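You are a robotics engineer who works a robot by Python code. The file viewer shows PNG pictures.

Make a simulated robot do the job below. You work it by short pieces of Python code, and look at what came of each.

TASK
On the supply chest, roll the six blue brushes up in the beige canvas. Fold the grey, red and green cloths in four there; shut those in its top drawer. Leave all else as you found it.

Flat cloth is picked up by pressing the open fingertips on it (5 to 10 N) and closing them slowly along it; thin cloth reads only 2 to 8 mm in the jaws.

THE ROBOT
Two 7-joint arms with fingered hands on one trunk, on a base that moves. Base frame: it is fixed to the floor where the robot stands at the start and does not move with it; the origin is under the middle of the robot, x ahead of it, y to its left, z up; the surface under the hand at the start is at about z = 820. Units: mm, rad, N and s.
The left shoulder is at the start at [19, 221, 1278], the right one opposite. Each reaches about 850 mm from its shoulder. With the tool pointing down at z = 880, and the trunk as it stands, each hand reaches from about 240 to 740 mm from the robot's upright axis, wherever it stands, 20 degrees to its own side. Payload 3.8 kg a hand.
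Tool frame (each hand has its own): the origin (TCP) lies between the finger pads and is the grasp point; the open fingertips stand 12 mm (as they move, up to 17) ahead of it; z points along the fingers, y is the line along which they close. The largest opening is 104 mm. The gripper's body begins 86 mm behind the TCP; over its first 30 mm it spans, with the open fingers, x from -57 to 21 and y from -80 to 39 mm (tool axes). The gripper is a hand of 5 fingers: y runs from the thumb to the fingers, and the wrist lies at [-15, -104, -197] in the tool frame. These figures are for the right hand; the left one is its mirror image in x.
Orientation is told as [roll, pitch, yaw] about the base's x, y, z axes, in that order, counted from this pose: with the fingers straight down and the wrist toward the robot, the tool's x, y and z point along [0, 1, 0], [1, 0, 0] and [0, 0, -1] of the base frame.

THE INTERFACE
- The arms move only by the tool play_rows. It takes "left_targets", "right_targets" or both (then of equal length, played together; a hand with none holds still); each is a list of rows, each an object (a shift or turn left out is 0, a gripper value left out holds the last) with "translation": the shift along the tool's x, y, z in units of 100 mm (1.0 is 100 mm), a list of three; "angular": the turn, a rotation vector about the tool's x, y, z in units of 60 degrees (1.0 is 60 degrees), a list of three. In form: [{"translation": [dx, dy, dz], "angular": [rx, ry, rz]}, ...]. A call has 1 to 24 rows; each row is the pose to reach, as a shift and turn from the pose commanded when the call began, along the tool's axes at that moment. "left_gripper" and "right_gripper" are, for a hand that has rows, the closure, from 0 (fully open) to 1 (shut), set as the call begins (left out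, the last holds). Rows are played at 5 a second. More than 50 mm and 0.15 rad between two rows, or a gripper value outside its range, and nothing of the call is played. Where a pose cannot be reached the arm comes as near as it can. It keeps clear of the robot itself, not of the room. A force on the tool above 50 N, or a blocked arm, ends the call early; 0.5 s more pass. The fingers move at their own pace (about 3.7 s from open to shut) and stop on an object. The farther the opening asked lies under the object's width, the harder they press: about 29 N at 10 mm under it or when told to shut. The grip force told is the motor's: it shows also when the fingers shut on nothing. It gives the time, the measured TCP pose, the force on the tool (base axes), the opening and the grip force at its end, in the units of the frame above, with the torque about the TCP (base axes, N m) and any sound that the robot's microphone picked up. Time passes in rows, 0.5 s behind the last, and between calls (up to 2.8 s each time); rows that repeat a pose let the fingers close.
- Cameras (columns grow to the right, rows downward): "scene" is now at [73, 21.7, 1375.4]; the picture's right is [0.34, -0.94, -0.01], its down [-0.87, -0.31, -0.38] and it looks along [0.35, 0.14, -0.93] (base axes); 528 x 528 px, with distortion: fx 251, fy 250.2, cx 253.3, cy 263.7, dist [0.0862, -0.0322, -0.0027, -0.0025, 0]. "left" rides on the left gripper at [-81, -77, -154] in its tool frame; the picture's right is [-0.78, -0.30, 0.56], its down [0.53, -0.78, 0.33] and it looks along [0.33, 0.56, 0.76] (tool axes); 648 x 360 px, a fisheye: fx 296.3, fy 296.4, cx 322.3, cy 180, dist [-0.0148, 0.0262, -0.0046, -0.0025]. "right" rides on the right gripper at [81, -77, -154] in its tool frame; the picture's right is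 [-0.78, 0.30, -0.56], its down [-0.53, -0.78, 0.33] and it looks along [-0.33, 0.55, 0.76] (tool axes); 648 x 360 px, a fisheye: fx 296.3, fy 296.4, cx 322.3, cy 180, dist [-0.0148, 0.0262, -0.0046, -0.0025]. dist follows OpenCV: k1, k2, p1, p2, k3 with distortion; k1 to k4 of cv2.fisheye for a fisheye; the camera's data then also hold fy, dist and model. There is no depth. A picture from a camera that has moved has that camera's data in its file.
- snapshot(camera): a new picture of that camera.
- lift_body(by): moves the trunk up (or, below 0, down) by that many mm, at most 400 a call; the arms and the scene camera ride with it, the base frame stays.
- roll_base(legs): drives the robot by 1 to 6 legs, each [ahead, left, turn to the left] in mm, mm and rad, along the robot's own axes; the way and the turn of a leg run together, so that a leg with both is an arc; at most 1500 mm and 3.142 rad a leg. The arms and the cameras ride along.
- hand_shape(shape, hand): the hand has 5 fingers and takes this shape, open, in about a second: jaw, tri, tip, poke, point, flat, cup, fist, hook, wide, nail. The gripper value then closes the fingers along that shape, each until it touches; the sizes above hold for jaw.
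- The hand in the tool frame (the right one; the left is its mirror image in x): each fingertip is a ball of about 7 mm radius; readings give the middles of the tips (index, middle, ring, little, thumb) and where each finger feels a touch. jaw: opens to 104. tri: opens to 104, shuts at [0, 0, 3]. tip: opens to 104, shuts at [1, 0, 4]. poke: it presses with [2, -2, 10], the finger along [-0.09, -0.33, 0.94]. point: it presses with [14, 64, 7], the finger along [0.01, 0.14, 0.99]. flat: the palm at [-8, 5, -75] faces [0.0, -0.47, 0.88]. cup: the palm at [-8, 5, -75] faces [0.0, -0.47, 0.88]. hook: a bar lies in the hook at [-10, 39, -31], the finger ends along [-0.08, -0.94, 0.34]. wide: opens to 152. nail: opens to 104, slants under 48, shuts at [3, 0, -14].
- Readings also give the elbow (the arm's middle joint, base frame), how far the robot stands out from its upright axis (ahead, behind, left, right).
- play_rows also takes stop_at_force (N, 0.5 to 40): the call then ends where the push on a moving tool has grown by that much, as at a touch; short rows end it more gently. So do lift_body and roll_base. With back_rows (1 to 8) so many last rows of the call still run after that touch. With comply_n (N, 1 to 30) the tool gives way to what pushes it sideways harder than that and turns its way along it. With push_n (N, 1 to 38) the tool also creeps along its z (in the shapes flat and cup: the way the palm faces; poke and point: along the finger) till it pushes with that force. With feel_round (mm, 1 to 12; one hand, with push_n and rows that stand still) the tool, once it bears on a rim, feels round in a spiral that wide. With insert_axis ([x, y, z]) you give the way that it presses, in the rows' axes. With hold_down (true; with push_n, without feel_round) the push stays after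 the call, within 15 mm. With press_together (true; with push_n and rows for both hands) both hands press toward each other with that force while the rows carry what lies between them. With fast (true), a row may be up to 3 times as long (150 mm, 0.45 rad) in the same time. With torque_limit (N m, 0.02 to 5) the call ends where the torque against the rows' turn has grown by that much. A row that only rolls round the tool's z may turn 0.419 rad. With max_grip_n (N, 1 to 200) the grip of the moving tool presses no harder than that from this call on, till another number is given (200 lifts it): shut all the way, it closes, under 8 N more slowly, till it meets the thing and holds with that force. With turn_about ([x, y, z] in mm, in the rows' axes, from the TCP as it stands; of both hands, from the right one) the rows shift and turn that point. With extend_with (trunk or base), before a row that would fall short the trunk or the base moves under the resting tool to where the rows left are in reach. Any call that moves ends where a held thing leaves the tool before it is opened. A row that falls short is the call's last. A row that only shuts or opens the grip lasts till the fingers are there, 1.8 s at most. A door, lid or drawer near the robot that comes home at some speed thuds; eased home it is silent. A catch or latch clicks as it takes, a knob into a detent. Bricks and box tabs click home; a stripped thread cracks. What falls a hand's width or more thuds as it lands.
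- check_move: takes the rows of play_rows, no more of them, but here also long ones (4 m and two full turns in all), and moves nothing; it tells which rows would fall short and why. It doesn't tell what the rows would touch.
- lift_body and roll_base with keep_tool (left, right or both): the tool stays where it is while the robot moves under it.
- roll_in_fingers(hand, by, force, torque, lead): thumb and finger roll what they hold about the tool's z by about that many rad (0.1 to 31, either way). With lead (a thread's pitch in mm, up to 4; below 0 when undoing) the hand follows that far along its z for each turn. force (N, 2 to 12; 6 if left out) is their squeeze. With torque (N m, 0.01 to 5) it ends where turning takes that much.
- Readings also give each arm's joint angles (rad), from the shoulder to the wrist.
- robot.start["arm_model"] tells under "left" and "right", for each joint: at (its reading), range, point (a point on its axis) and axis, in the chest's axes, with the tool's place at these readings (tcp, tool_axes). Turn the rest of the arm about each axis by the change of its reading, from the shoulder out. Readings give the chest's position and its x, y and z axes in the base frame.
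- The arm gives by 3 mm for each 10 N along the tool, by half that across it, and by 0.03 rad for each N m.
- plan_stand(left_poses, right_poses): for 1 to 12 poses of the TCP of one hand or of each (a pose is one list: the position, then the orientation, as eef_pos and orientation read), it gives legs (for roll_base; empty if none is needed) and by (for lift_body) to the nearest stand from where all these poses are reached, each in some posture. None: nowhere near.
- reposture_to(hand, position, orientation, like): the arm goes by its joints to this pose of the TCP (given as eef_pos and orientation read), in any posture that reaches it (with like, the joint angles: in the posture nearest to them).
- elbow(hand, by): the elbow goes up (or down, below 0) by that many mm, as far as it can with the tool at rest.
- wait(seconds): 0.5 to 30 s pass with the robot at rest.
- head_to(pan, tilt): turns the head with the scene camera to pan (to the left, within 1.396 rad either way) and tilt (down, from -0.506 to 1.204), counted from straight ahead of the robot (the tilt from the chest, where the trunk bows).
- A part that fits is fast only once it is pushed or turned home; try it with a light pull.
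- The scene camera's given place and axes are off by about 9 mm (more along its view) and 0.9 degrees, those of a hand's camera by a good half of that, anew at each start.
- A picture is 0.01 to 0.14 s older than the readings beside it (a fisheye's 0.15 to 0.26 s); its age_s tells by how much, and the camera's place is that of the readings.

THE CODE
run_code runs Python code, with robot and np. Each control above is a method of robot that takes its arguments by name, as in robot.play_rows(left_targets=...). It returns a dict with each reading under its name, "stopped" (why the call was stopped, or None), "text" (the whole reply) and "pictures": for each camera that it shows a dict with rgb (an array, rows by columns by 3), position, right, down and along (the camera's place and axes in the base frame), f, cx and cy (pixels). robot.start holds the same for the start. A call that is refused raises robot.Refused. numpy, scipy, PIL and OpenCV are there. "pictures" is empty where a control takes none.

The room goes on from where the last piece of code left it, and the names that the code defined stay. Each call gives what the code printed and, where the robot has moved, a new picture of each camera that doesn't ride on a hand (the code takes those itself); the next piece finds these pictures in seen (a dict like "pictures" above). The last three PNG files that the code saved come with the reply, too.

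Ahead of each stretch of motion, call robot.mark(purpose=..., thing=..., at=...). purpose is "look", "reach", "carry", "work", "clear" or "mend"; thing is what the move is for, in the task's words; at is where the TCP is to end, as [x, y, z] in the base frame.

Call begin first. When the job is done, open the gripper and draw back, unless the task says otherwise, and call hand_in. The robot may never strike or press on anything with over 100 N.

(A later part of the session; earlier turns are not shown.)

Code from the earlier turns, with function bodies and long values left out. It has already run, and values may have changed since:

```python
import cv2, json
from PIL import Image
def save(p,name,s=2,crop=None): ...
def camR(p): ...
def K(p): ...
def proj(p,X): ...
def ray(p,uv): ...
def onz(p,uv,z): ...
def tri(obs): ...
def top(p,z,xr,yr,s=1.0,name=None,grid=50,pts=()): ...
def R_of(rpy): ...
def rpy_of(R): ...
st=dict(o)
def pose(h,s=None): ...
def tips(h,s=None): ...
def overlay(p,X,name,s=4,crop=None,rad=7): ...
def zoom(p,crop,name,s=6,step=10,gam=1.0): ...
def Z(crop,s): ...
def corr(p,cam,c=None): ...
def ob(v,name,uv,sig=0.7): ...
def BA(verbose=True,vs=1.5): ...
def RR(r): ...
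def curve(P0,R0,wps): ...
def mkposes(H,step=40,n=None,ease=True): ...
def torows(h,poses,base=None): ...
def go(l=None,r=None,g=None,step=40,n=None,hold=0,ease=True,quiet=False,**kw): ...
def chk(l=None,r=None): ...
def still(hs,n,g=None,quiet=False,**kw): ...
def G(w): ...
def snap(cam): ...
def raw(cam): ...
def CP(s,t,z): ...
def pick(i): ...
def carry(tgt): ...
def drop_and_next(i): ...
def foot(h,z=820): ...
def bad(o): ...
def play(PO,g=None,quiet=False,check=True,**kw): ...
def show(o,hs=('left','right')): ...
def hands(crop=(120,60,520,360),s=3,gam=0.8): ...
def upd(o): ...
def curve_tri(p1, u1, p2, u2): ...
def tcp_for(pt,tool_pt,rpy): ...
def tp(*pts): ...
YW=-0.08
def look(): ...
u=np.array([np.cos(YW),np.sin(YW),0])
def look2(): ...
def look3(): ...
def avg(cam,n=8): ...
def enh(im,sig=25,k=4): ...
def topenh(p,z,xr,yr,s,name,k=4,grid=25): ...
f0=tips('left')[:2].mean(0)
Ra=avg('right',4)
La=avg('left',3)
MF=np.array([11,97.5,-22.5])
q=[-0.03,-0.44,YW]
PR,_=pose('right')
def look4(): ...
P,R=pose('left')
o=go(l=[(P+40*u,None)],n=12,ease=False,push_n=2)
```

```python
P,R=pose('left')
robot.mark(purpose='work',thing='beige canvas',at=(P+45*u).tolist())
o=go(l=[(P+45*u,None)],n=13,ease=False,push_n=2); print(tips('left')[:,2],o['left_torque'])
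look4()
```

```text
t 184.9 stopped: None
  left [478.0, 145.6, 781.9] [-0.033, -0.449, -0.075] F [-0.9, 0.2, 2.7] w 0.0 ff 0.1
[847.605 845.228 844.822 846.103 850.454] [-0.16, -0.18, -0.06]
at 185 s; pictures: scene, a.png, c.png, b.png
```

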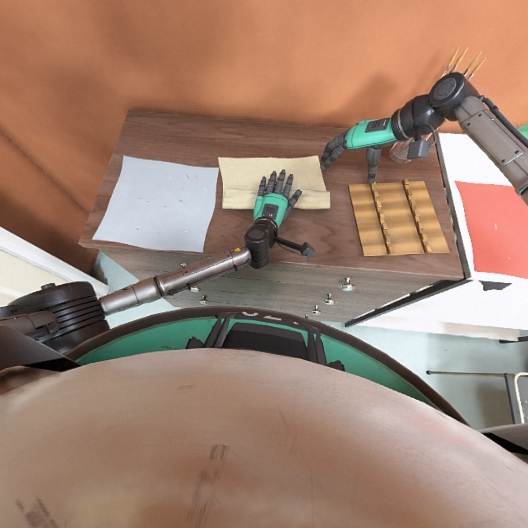

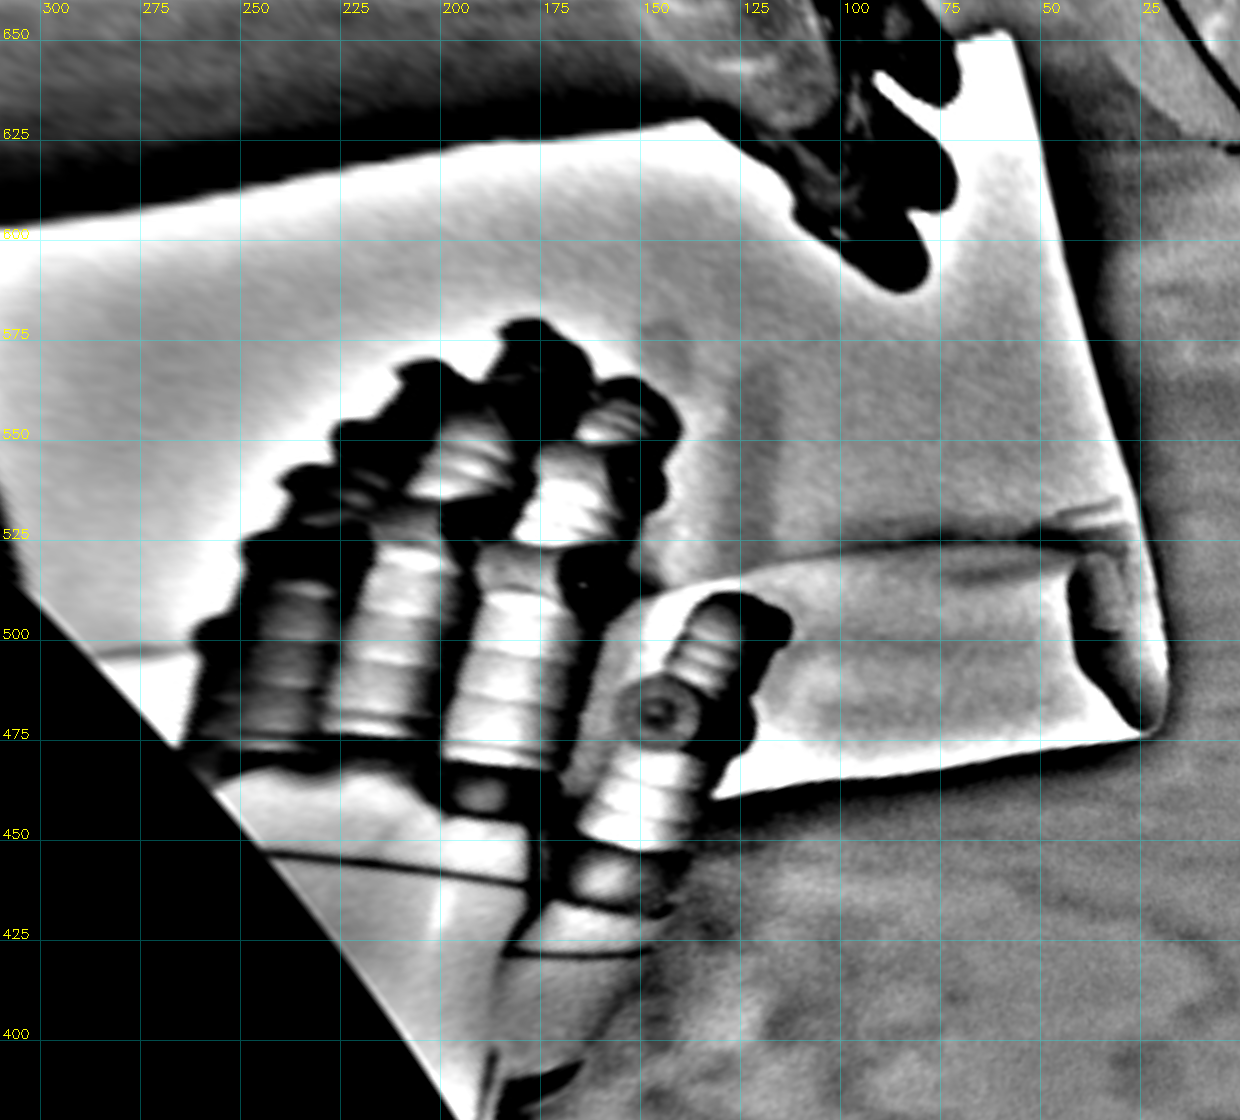

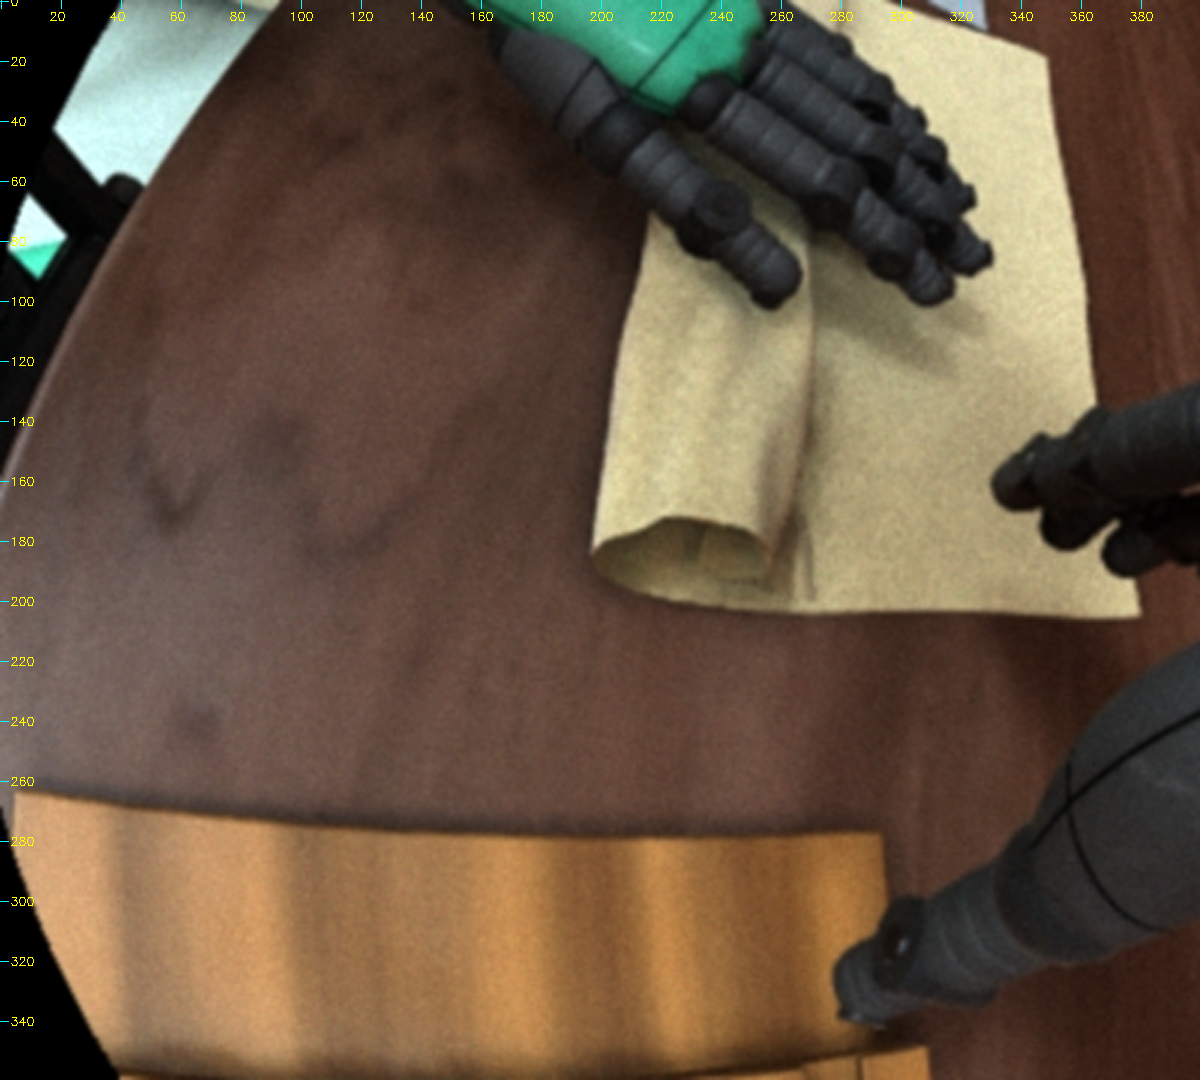

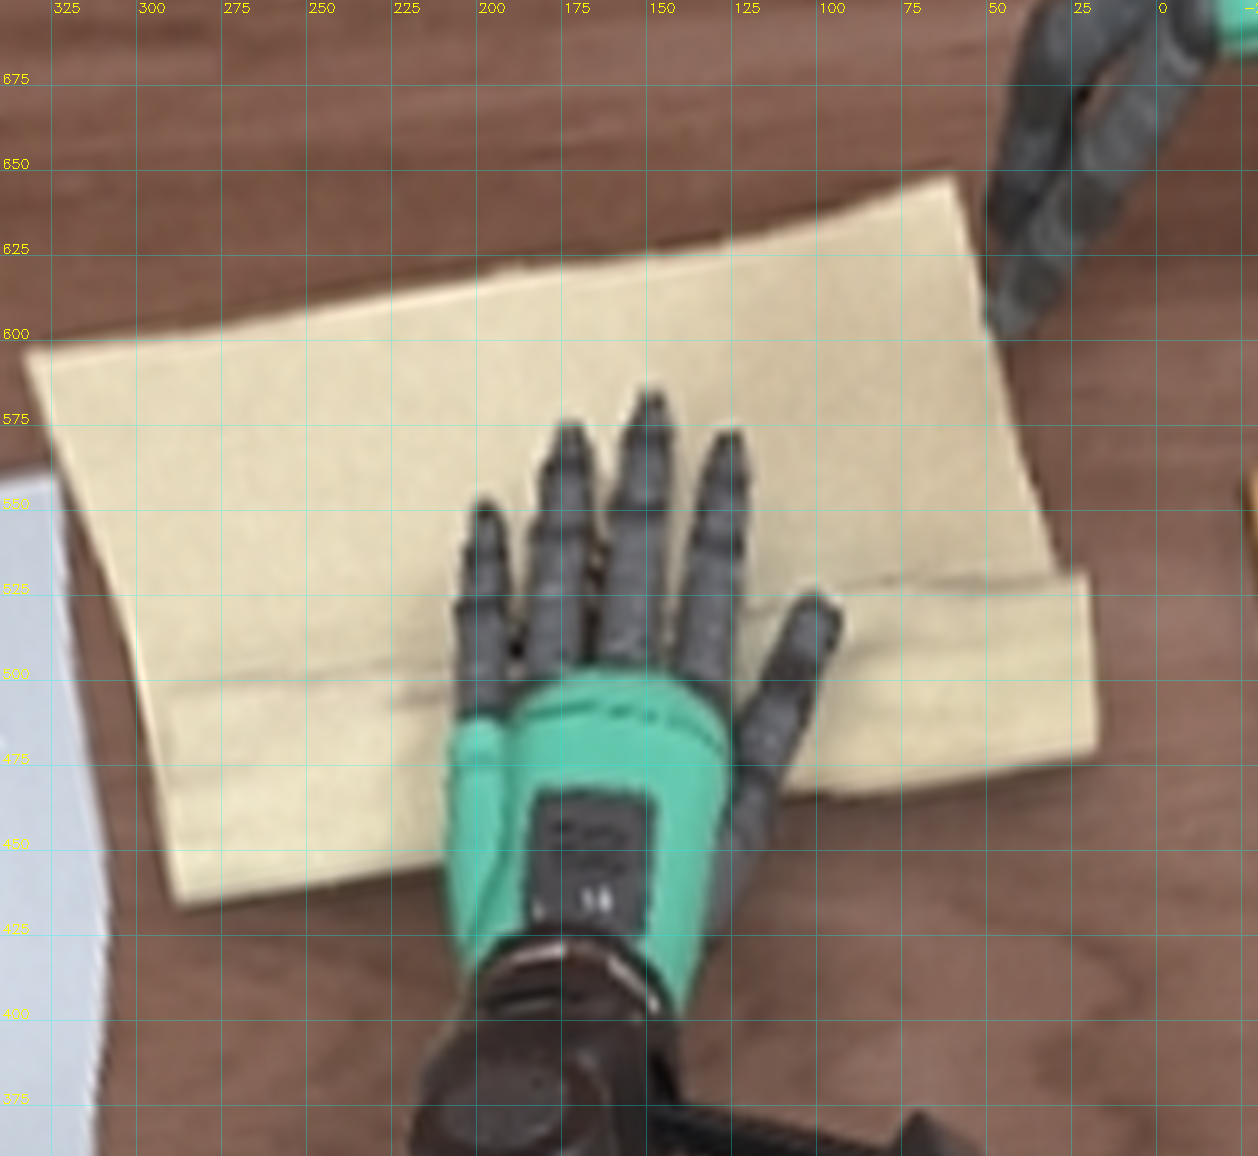

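```python
print(pose('left'), pose('right'))
look4()
```

```text
(array([478. , 145.6, 781.9]), array([[ 0.089,  0.898,  0.43 ],
       [ 0.996, -0.068, -0.065],
       [-0.03 ,  0.434, -0.9  ]])) (array([552.9,  -4.8, 877.6]), array([[-0.964,  0.266, -0.011],
       [ 0.266,  0.964, -0.015],
       [ 0.007, -0.017, -1.   ]]))
at 185 s; pictures: a.png, c.png, b.png
```

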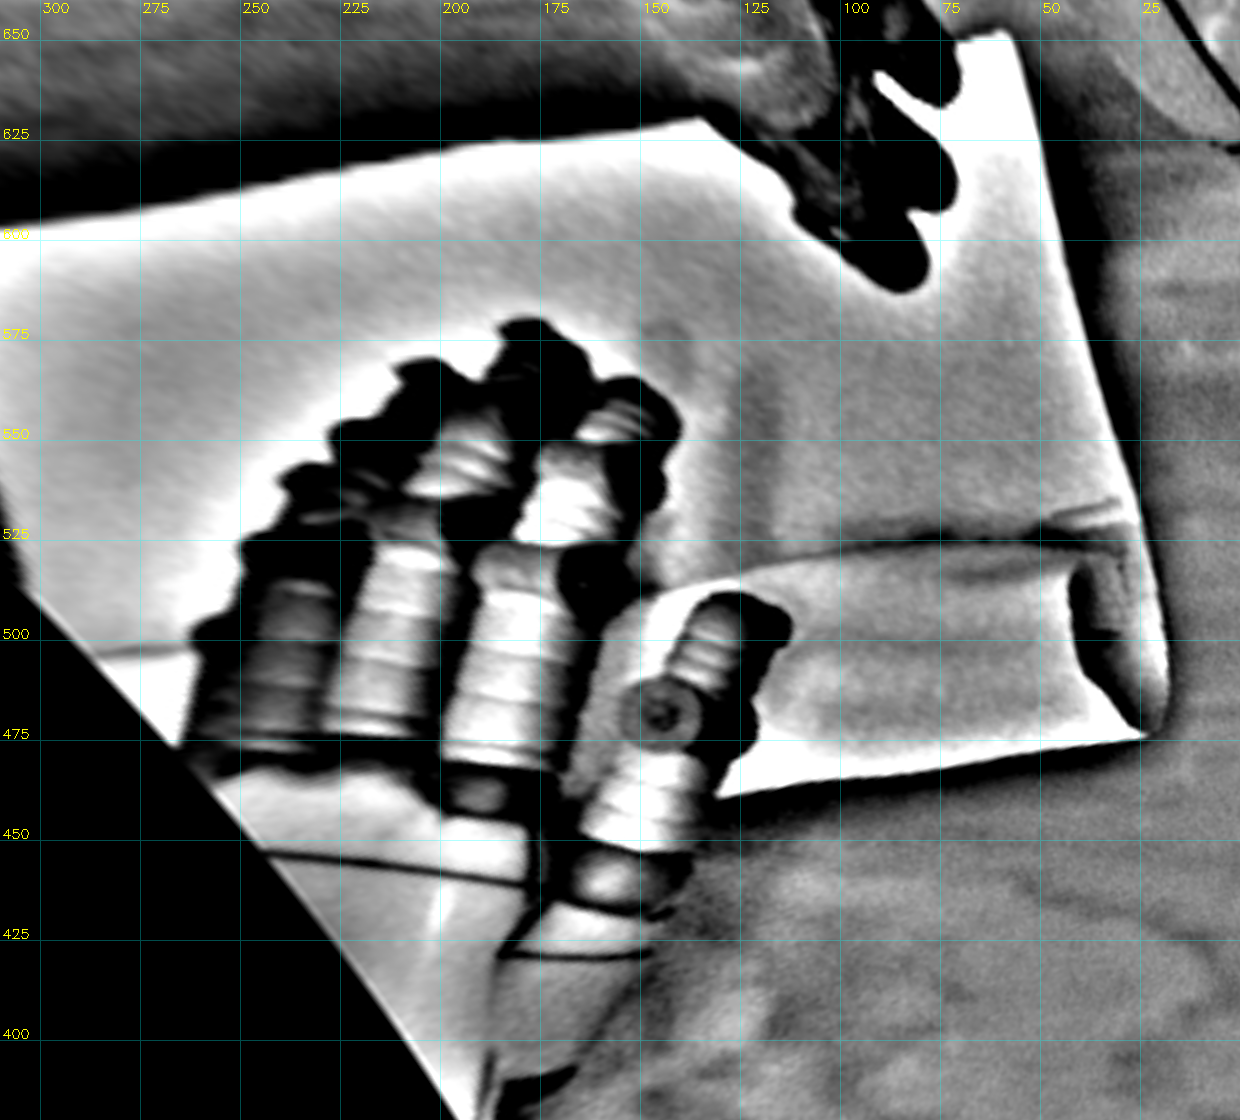

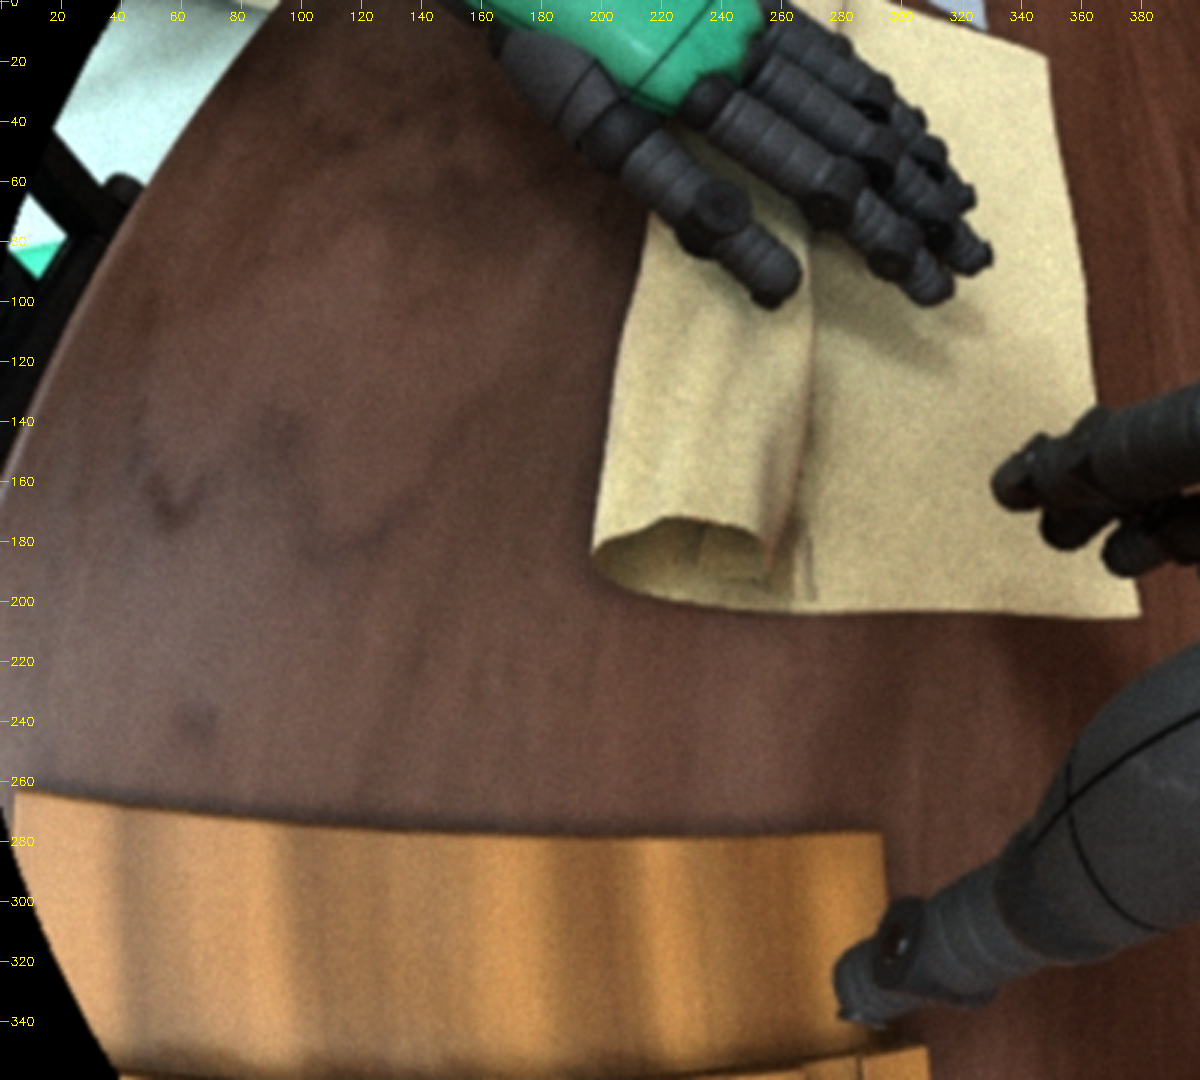

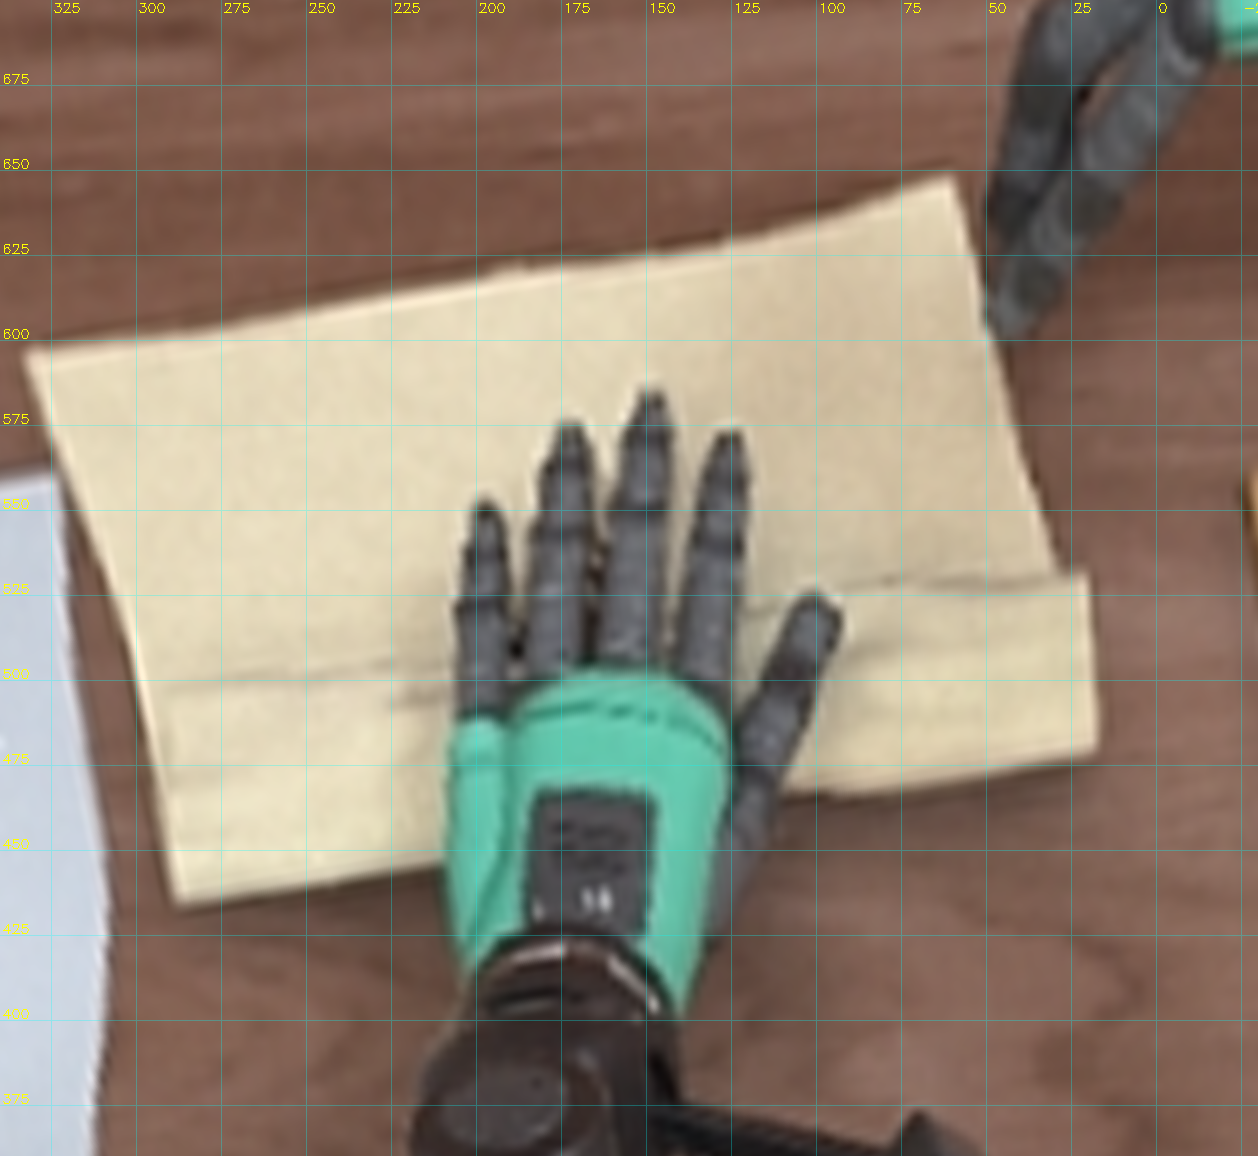

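```python
print(st['text'] if 'text' in st else '')
print(tips('left').round(1))
print(np.array(st['left_fingertips']))
for rpy in ([-0.033,-0.449,-0.075],[-0.08,-0.44,0.15],[-0.05,-0.42,0.15],[0,-0.42,0.15],[-0.05,-0.38,0.15]):
    R=R_of(rpy); print(rpy,(np.array(st['left_fingertips'])@R.T).round(1).tolist())
zoom(raw('left'),(0,0,648,360),'a.png',2,40,1.0)
save(raw('scene')['rgb'],'b.png') if False else Image.fromarray(cv2.resize(raw('scene')['rgb'],None,fx=2,fy=2,interpolation=cv2.INTER_CUBIC)).save('b.png')
```

```text
clock: 184.9
left_eef_pos: [478.0, 145.6, 781.9]
left_orientation: [-0.033, -0.449, -0.075]
left_force: [-0.9, 0.2, 2.7]
left_torque: [-0.16, -0.18, -0.06]
left_width: 0.0
left_finger_force: 0.1
left_shape: flat
left_fingertips: [[-12.7, 97.4, -25.6], [11.0, 106.2, -19.5], [32.6, 97.2, -24.1], [55.3, 76.4, -36.3], [-39.6, 56.9, -47.4]]
left_joint angles: [0.264, 0.276, -1.002, 1.475, -0.742, -0.817, 1.408]
left_elbow: [101.1, 425.9, 1003.1]
right_eef_pos: [552.9, -4.8, 877.6]
right_orientation: [0.007, 0.017, 1.302]
right_force: [0.5, -0.2, -0.1]
right_torque: [0.05, 0.07, 0.04]
right_width: 104.0
right_finger_force: 0.1
right_shape: jaw
right_fingertips: [[7.1, 58.1, 2.5], [-11.1, 58.5, 3.9], [-28.4, 59.9, 0.0], [-42.9, 56.8, -19.3], [-0.2, -58.4, 1.7]]
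right_joint angles: [0.911, 0.552, -0.951, 1.084, 1.52, -1.127, -1.073]
right_elbow: [231.0, -204.0, 1126.1]
left joints allow a turn about the tool's z of: [5.934, -1.047]
trunk travel left (down, up): [-350.0, 106.0]
robot x, y, heading: [-0.3, 151.9, -0.001]
stands out: [620.0, 320.0, 350.0, 430.0]
chest position: [-20.9, 149.8, 1280.5]
chest axes: [[0.9995, 0.0, -0.0306], [0.0, 1.0, 0.0], [0.0306, 0.0, 0.9995]]
head pan, tilt: [0.15, 1.148]
[[553.4 128.1 847.6]
 [566.  150.7 845.2]
 [557.9 173.1 844.8]
 [536.  197.9 846.1]
 [505.2 105.4 850.5]]
[[-12.7  97.4 -25.6]
 [ 11.  106.2 -19.5]
 [ 32.6  97.2 -24.1]
 [ 55.3  76.4 -36.3]
 [-39.6  56.9 -47.4]]
[-0.033, -0.449, -0.075] [[75.4, -17.5, 65.7], [88.0, 5.1, 63.3], [79.9, 27.5, 62.9], [58.0, 52.3, 64.2], [27.2, -40.2, 68.6]]
[-0.08, -0.44, 0.15] [[77.5, 1.0, 65.5], [85.3, 25.6, 62.0], [72.8, 45.8, 60.8], [46.3, 65.7, 61.3], [35.0, -30.8, 69.8]]
[-0.05, -0.42, 0.15] [[79.1, 0.4, 63.6], [86.5, 25.2, 60.6], [73.7, 45.3, 60.1], [46.9, 64.8, 61.7], [37.0, -32.0, 68.2]]
[0, -0.42, 0.15] [[79.5, -0.8, 63.1], [86.4, 24.2, 61.1], [73.2, 44.0, 61.6], [46.1, 62.9, 64.3], [38.2, -34.3, 66.5]]
[-0.05, -0.38, 0.15] [[81.5, 0.8, 60.5], [88.8, 25.5, 57.0], [76.0, 45.6, 56.9], [49.3, 65.2, 59.4], [39.7, -31.6, 66.9]]
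at 185 s; pictures: a.png, b.png
```

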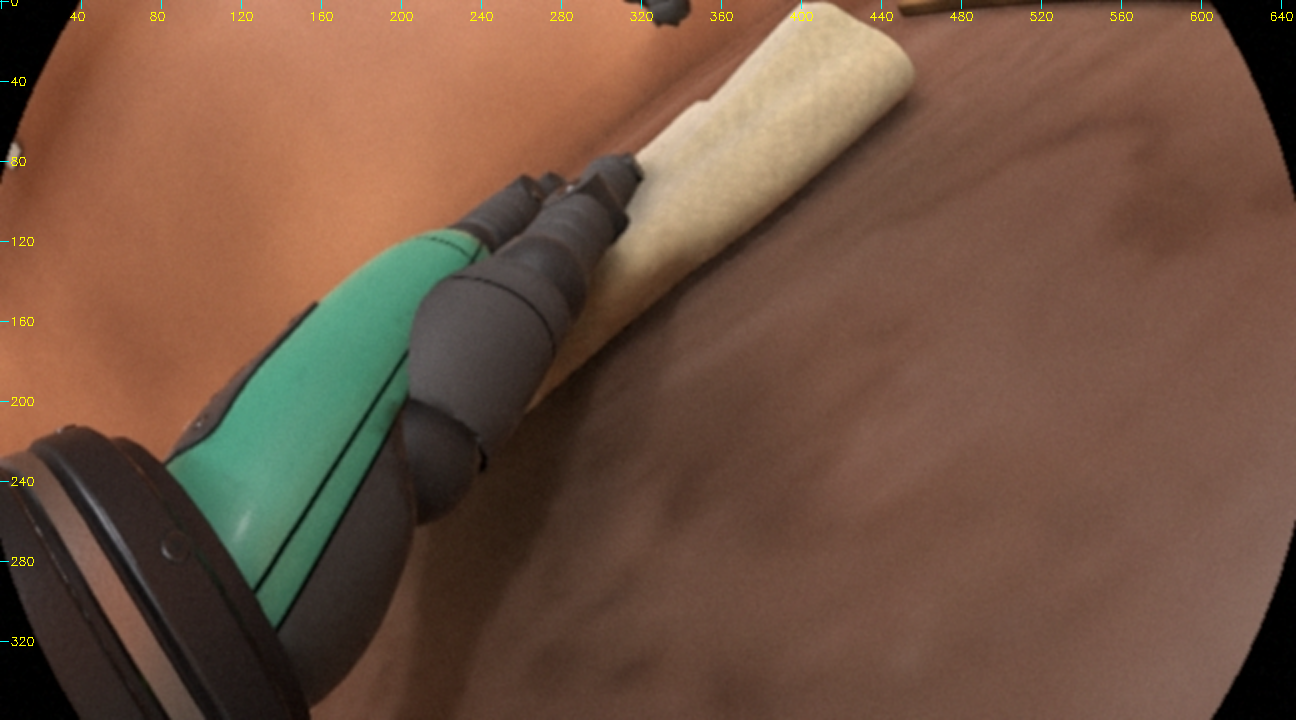

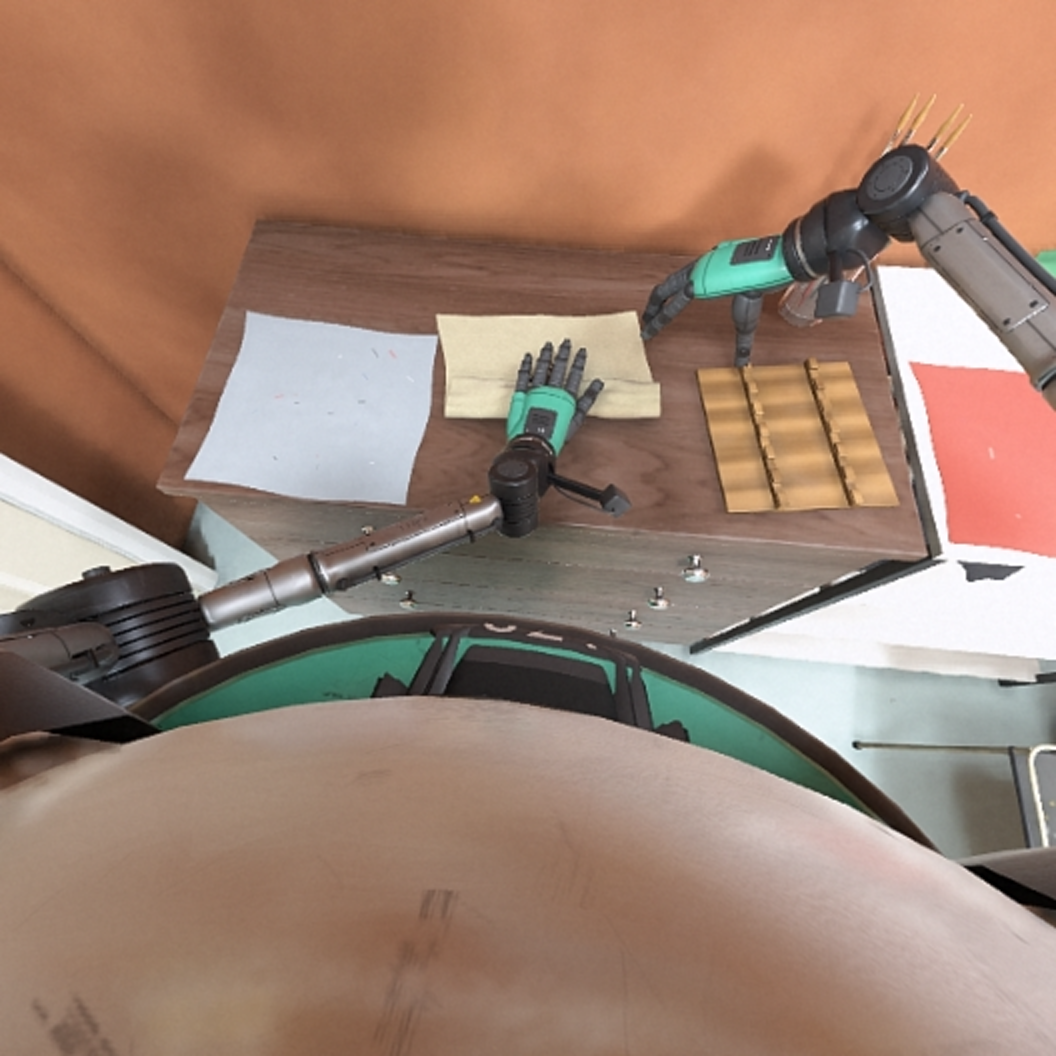

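```python
YW=0.16; u=np.array([np.cos(YW),np.sin(YW),0])
rpy=[-0.045,-0.43,YW]
MF=np.array([11.0,106.2,-19.5])
P0=pose('left')[0]
T=tcp_for([511,159,850.5],MF,rpy)
robot.mark(purpose='reach',thing='beige canvas roll',at=T.tolist())
go(l=[(P0+[0,0,16],None),(T+[0,0,14],rpy),(T,rpy)],step=14)
print(tips('left').round(1))
look4()
```

```text
t 187.6 stopped: None
  left [425.2, 132.9, 788.1] [-0.04, -0.422, 0.154] F [0.1, 0.0, -0.1] w 0.0 ff 0.0
[[504.2 133.4 851.8]
 [511.4 158.2 849. ]
 [498.5 178.2 848.7]
 [471.6 197.5 850.5]
 [461.3  99.6 855.6]]
at 188 s; pictures: scene, a.png, c.png, b.png
```

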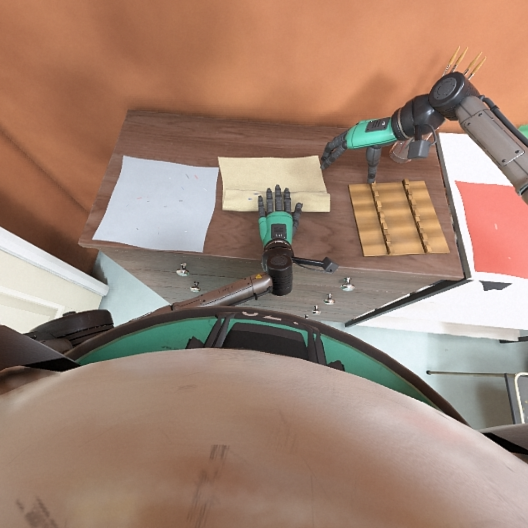

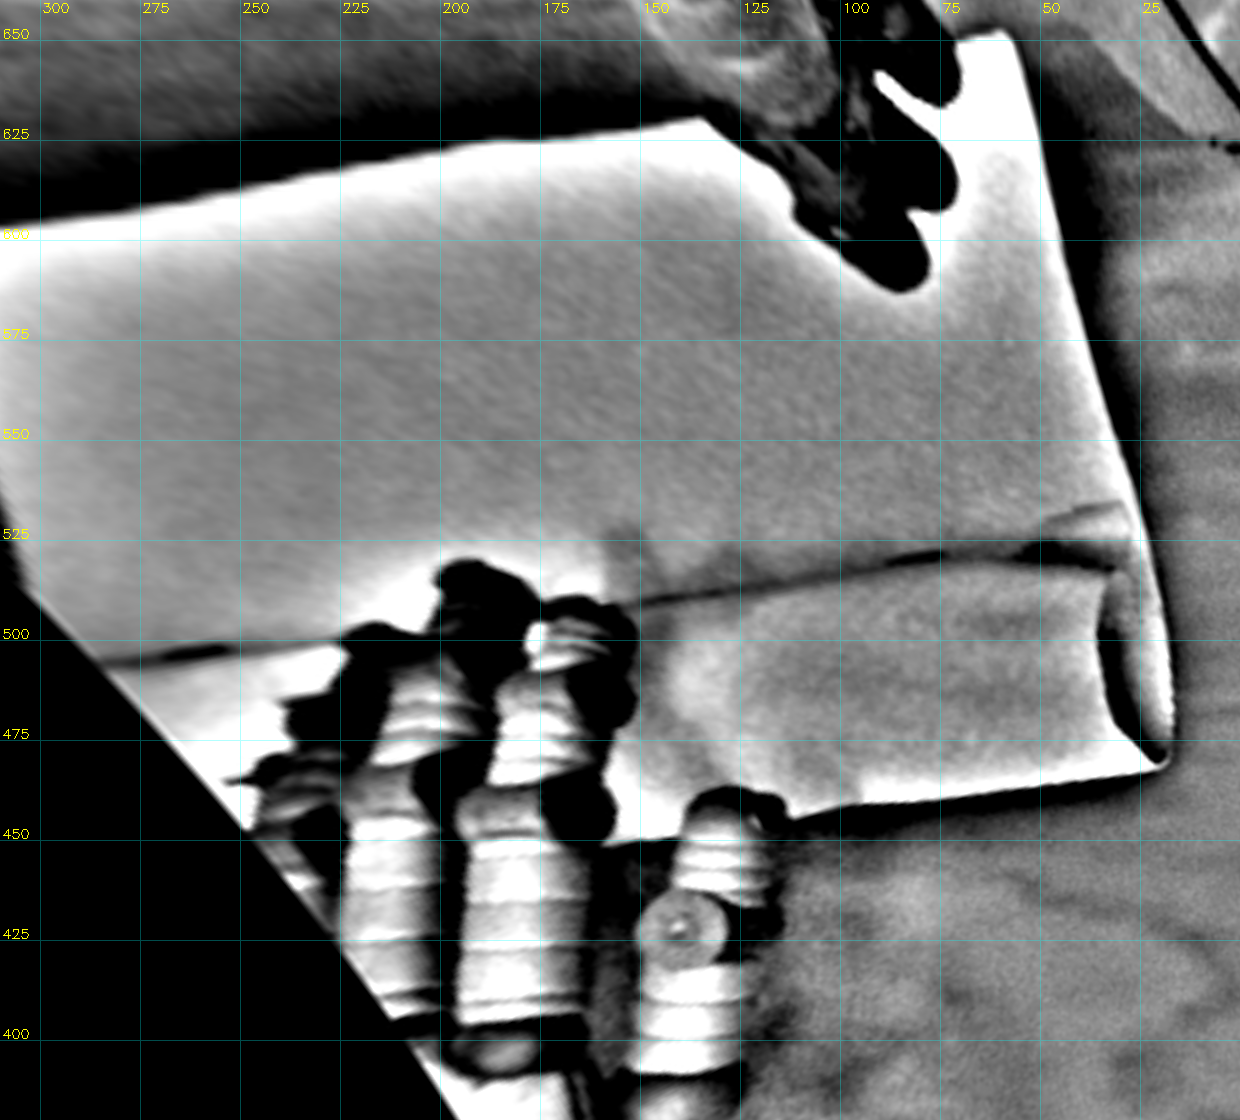

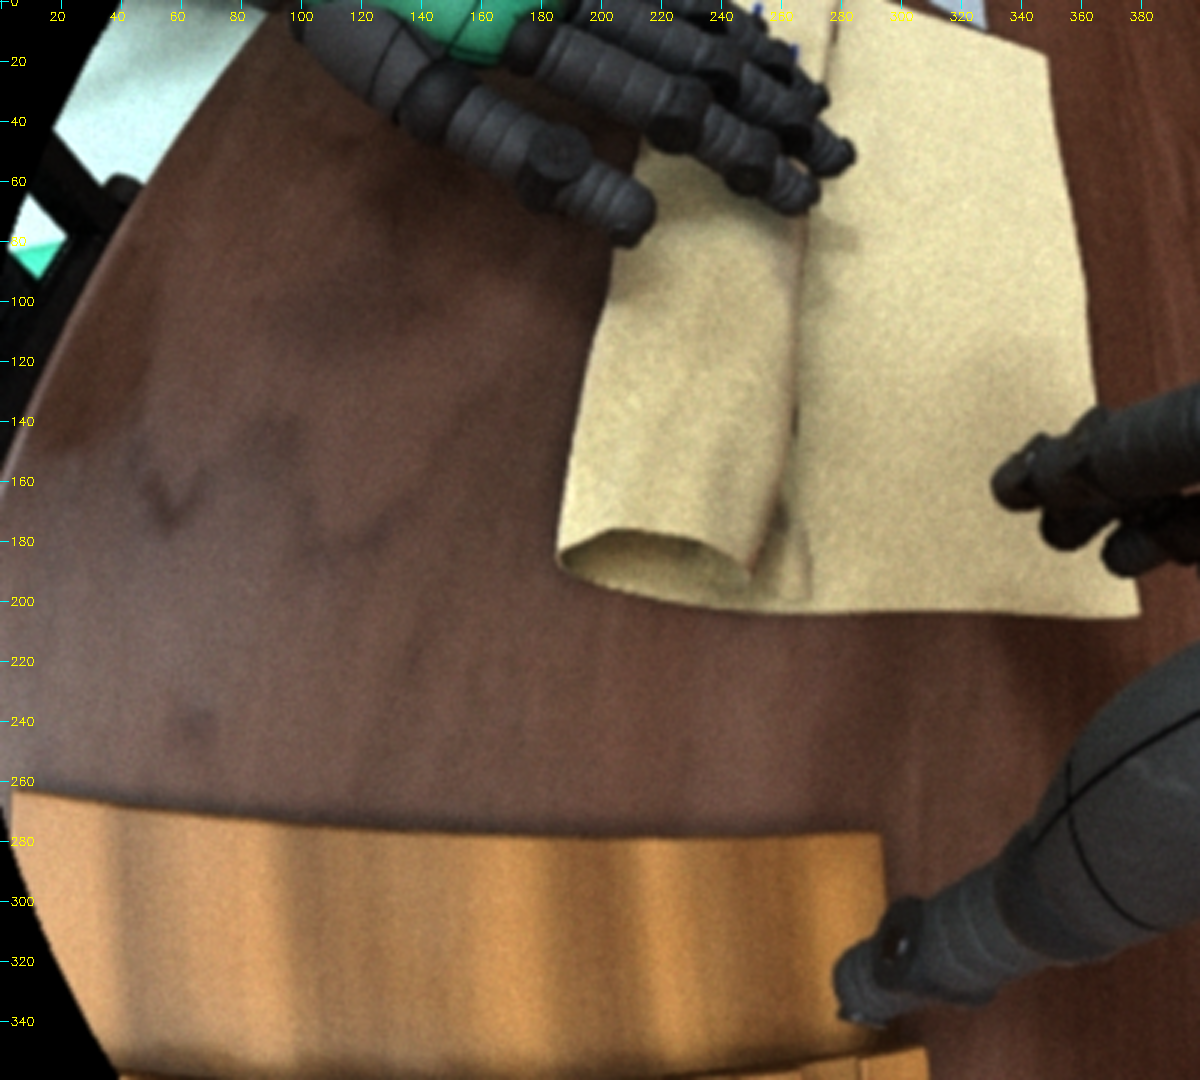

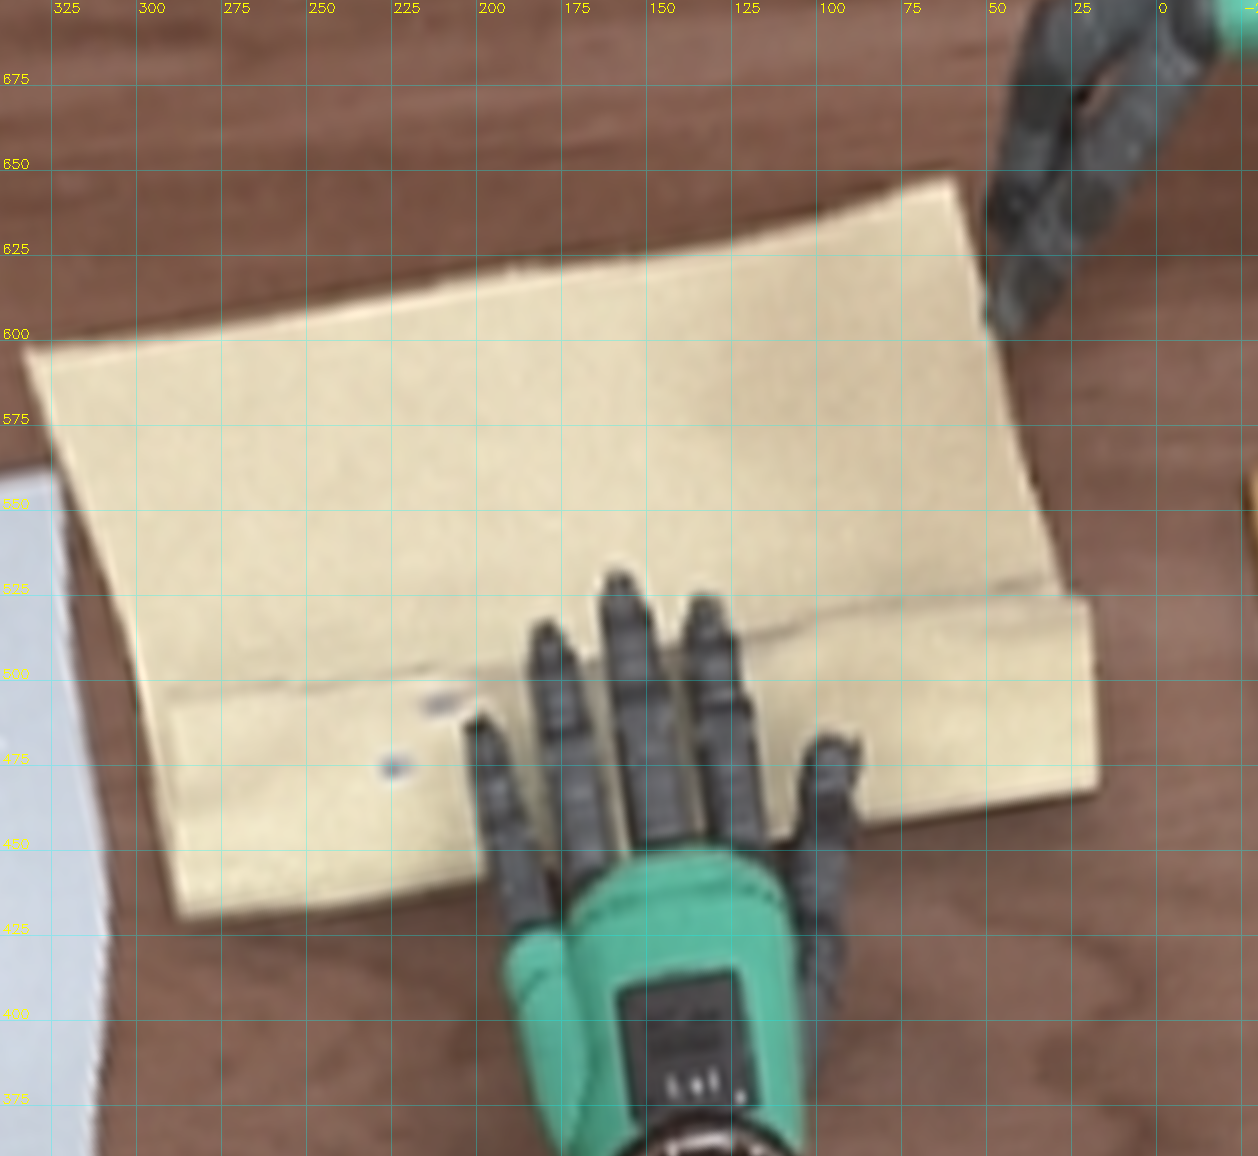

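```python
P0,R0=pose('left')
robot.mark(purpose='work',thing='roll the brushes up in the beige canvas',at=(P0+45*u+[0,0,-4]).tolist())
PO=[(P0+[0,0,-2],R0),(P0+[0,0,-4],R0),(P0+[0,0,-4],R0),(P0+[0,0,-4],R0)]+[(P0+[0,0,-4]+u*d,R0) for d in np.linspace(3,45,14)]
o=play({'left':PO},push_n=2)
print(tips('left').round(1), st['left_torque'])
look4()
```

```text
t 191.7 stopped: None
  left [469.5, 140.0, 781.1] [-0.043, -0.426, 0.154] F [-0.6, -0.3, 1.6] w 96.0 ff 0.1
[[547.8 141.  844.4]
 [555.5 165.3 842.3]
 [543.9 185.4 842. ]
 [515.7 204.7 843.5]
 [506.  107.2 849.1]] [-0.05, -0.13, -0.05]
at 192 s; pictures: scene, a.png, c.png, b.png
```

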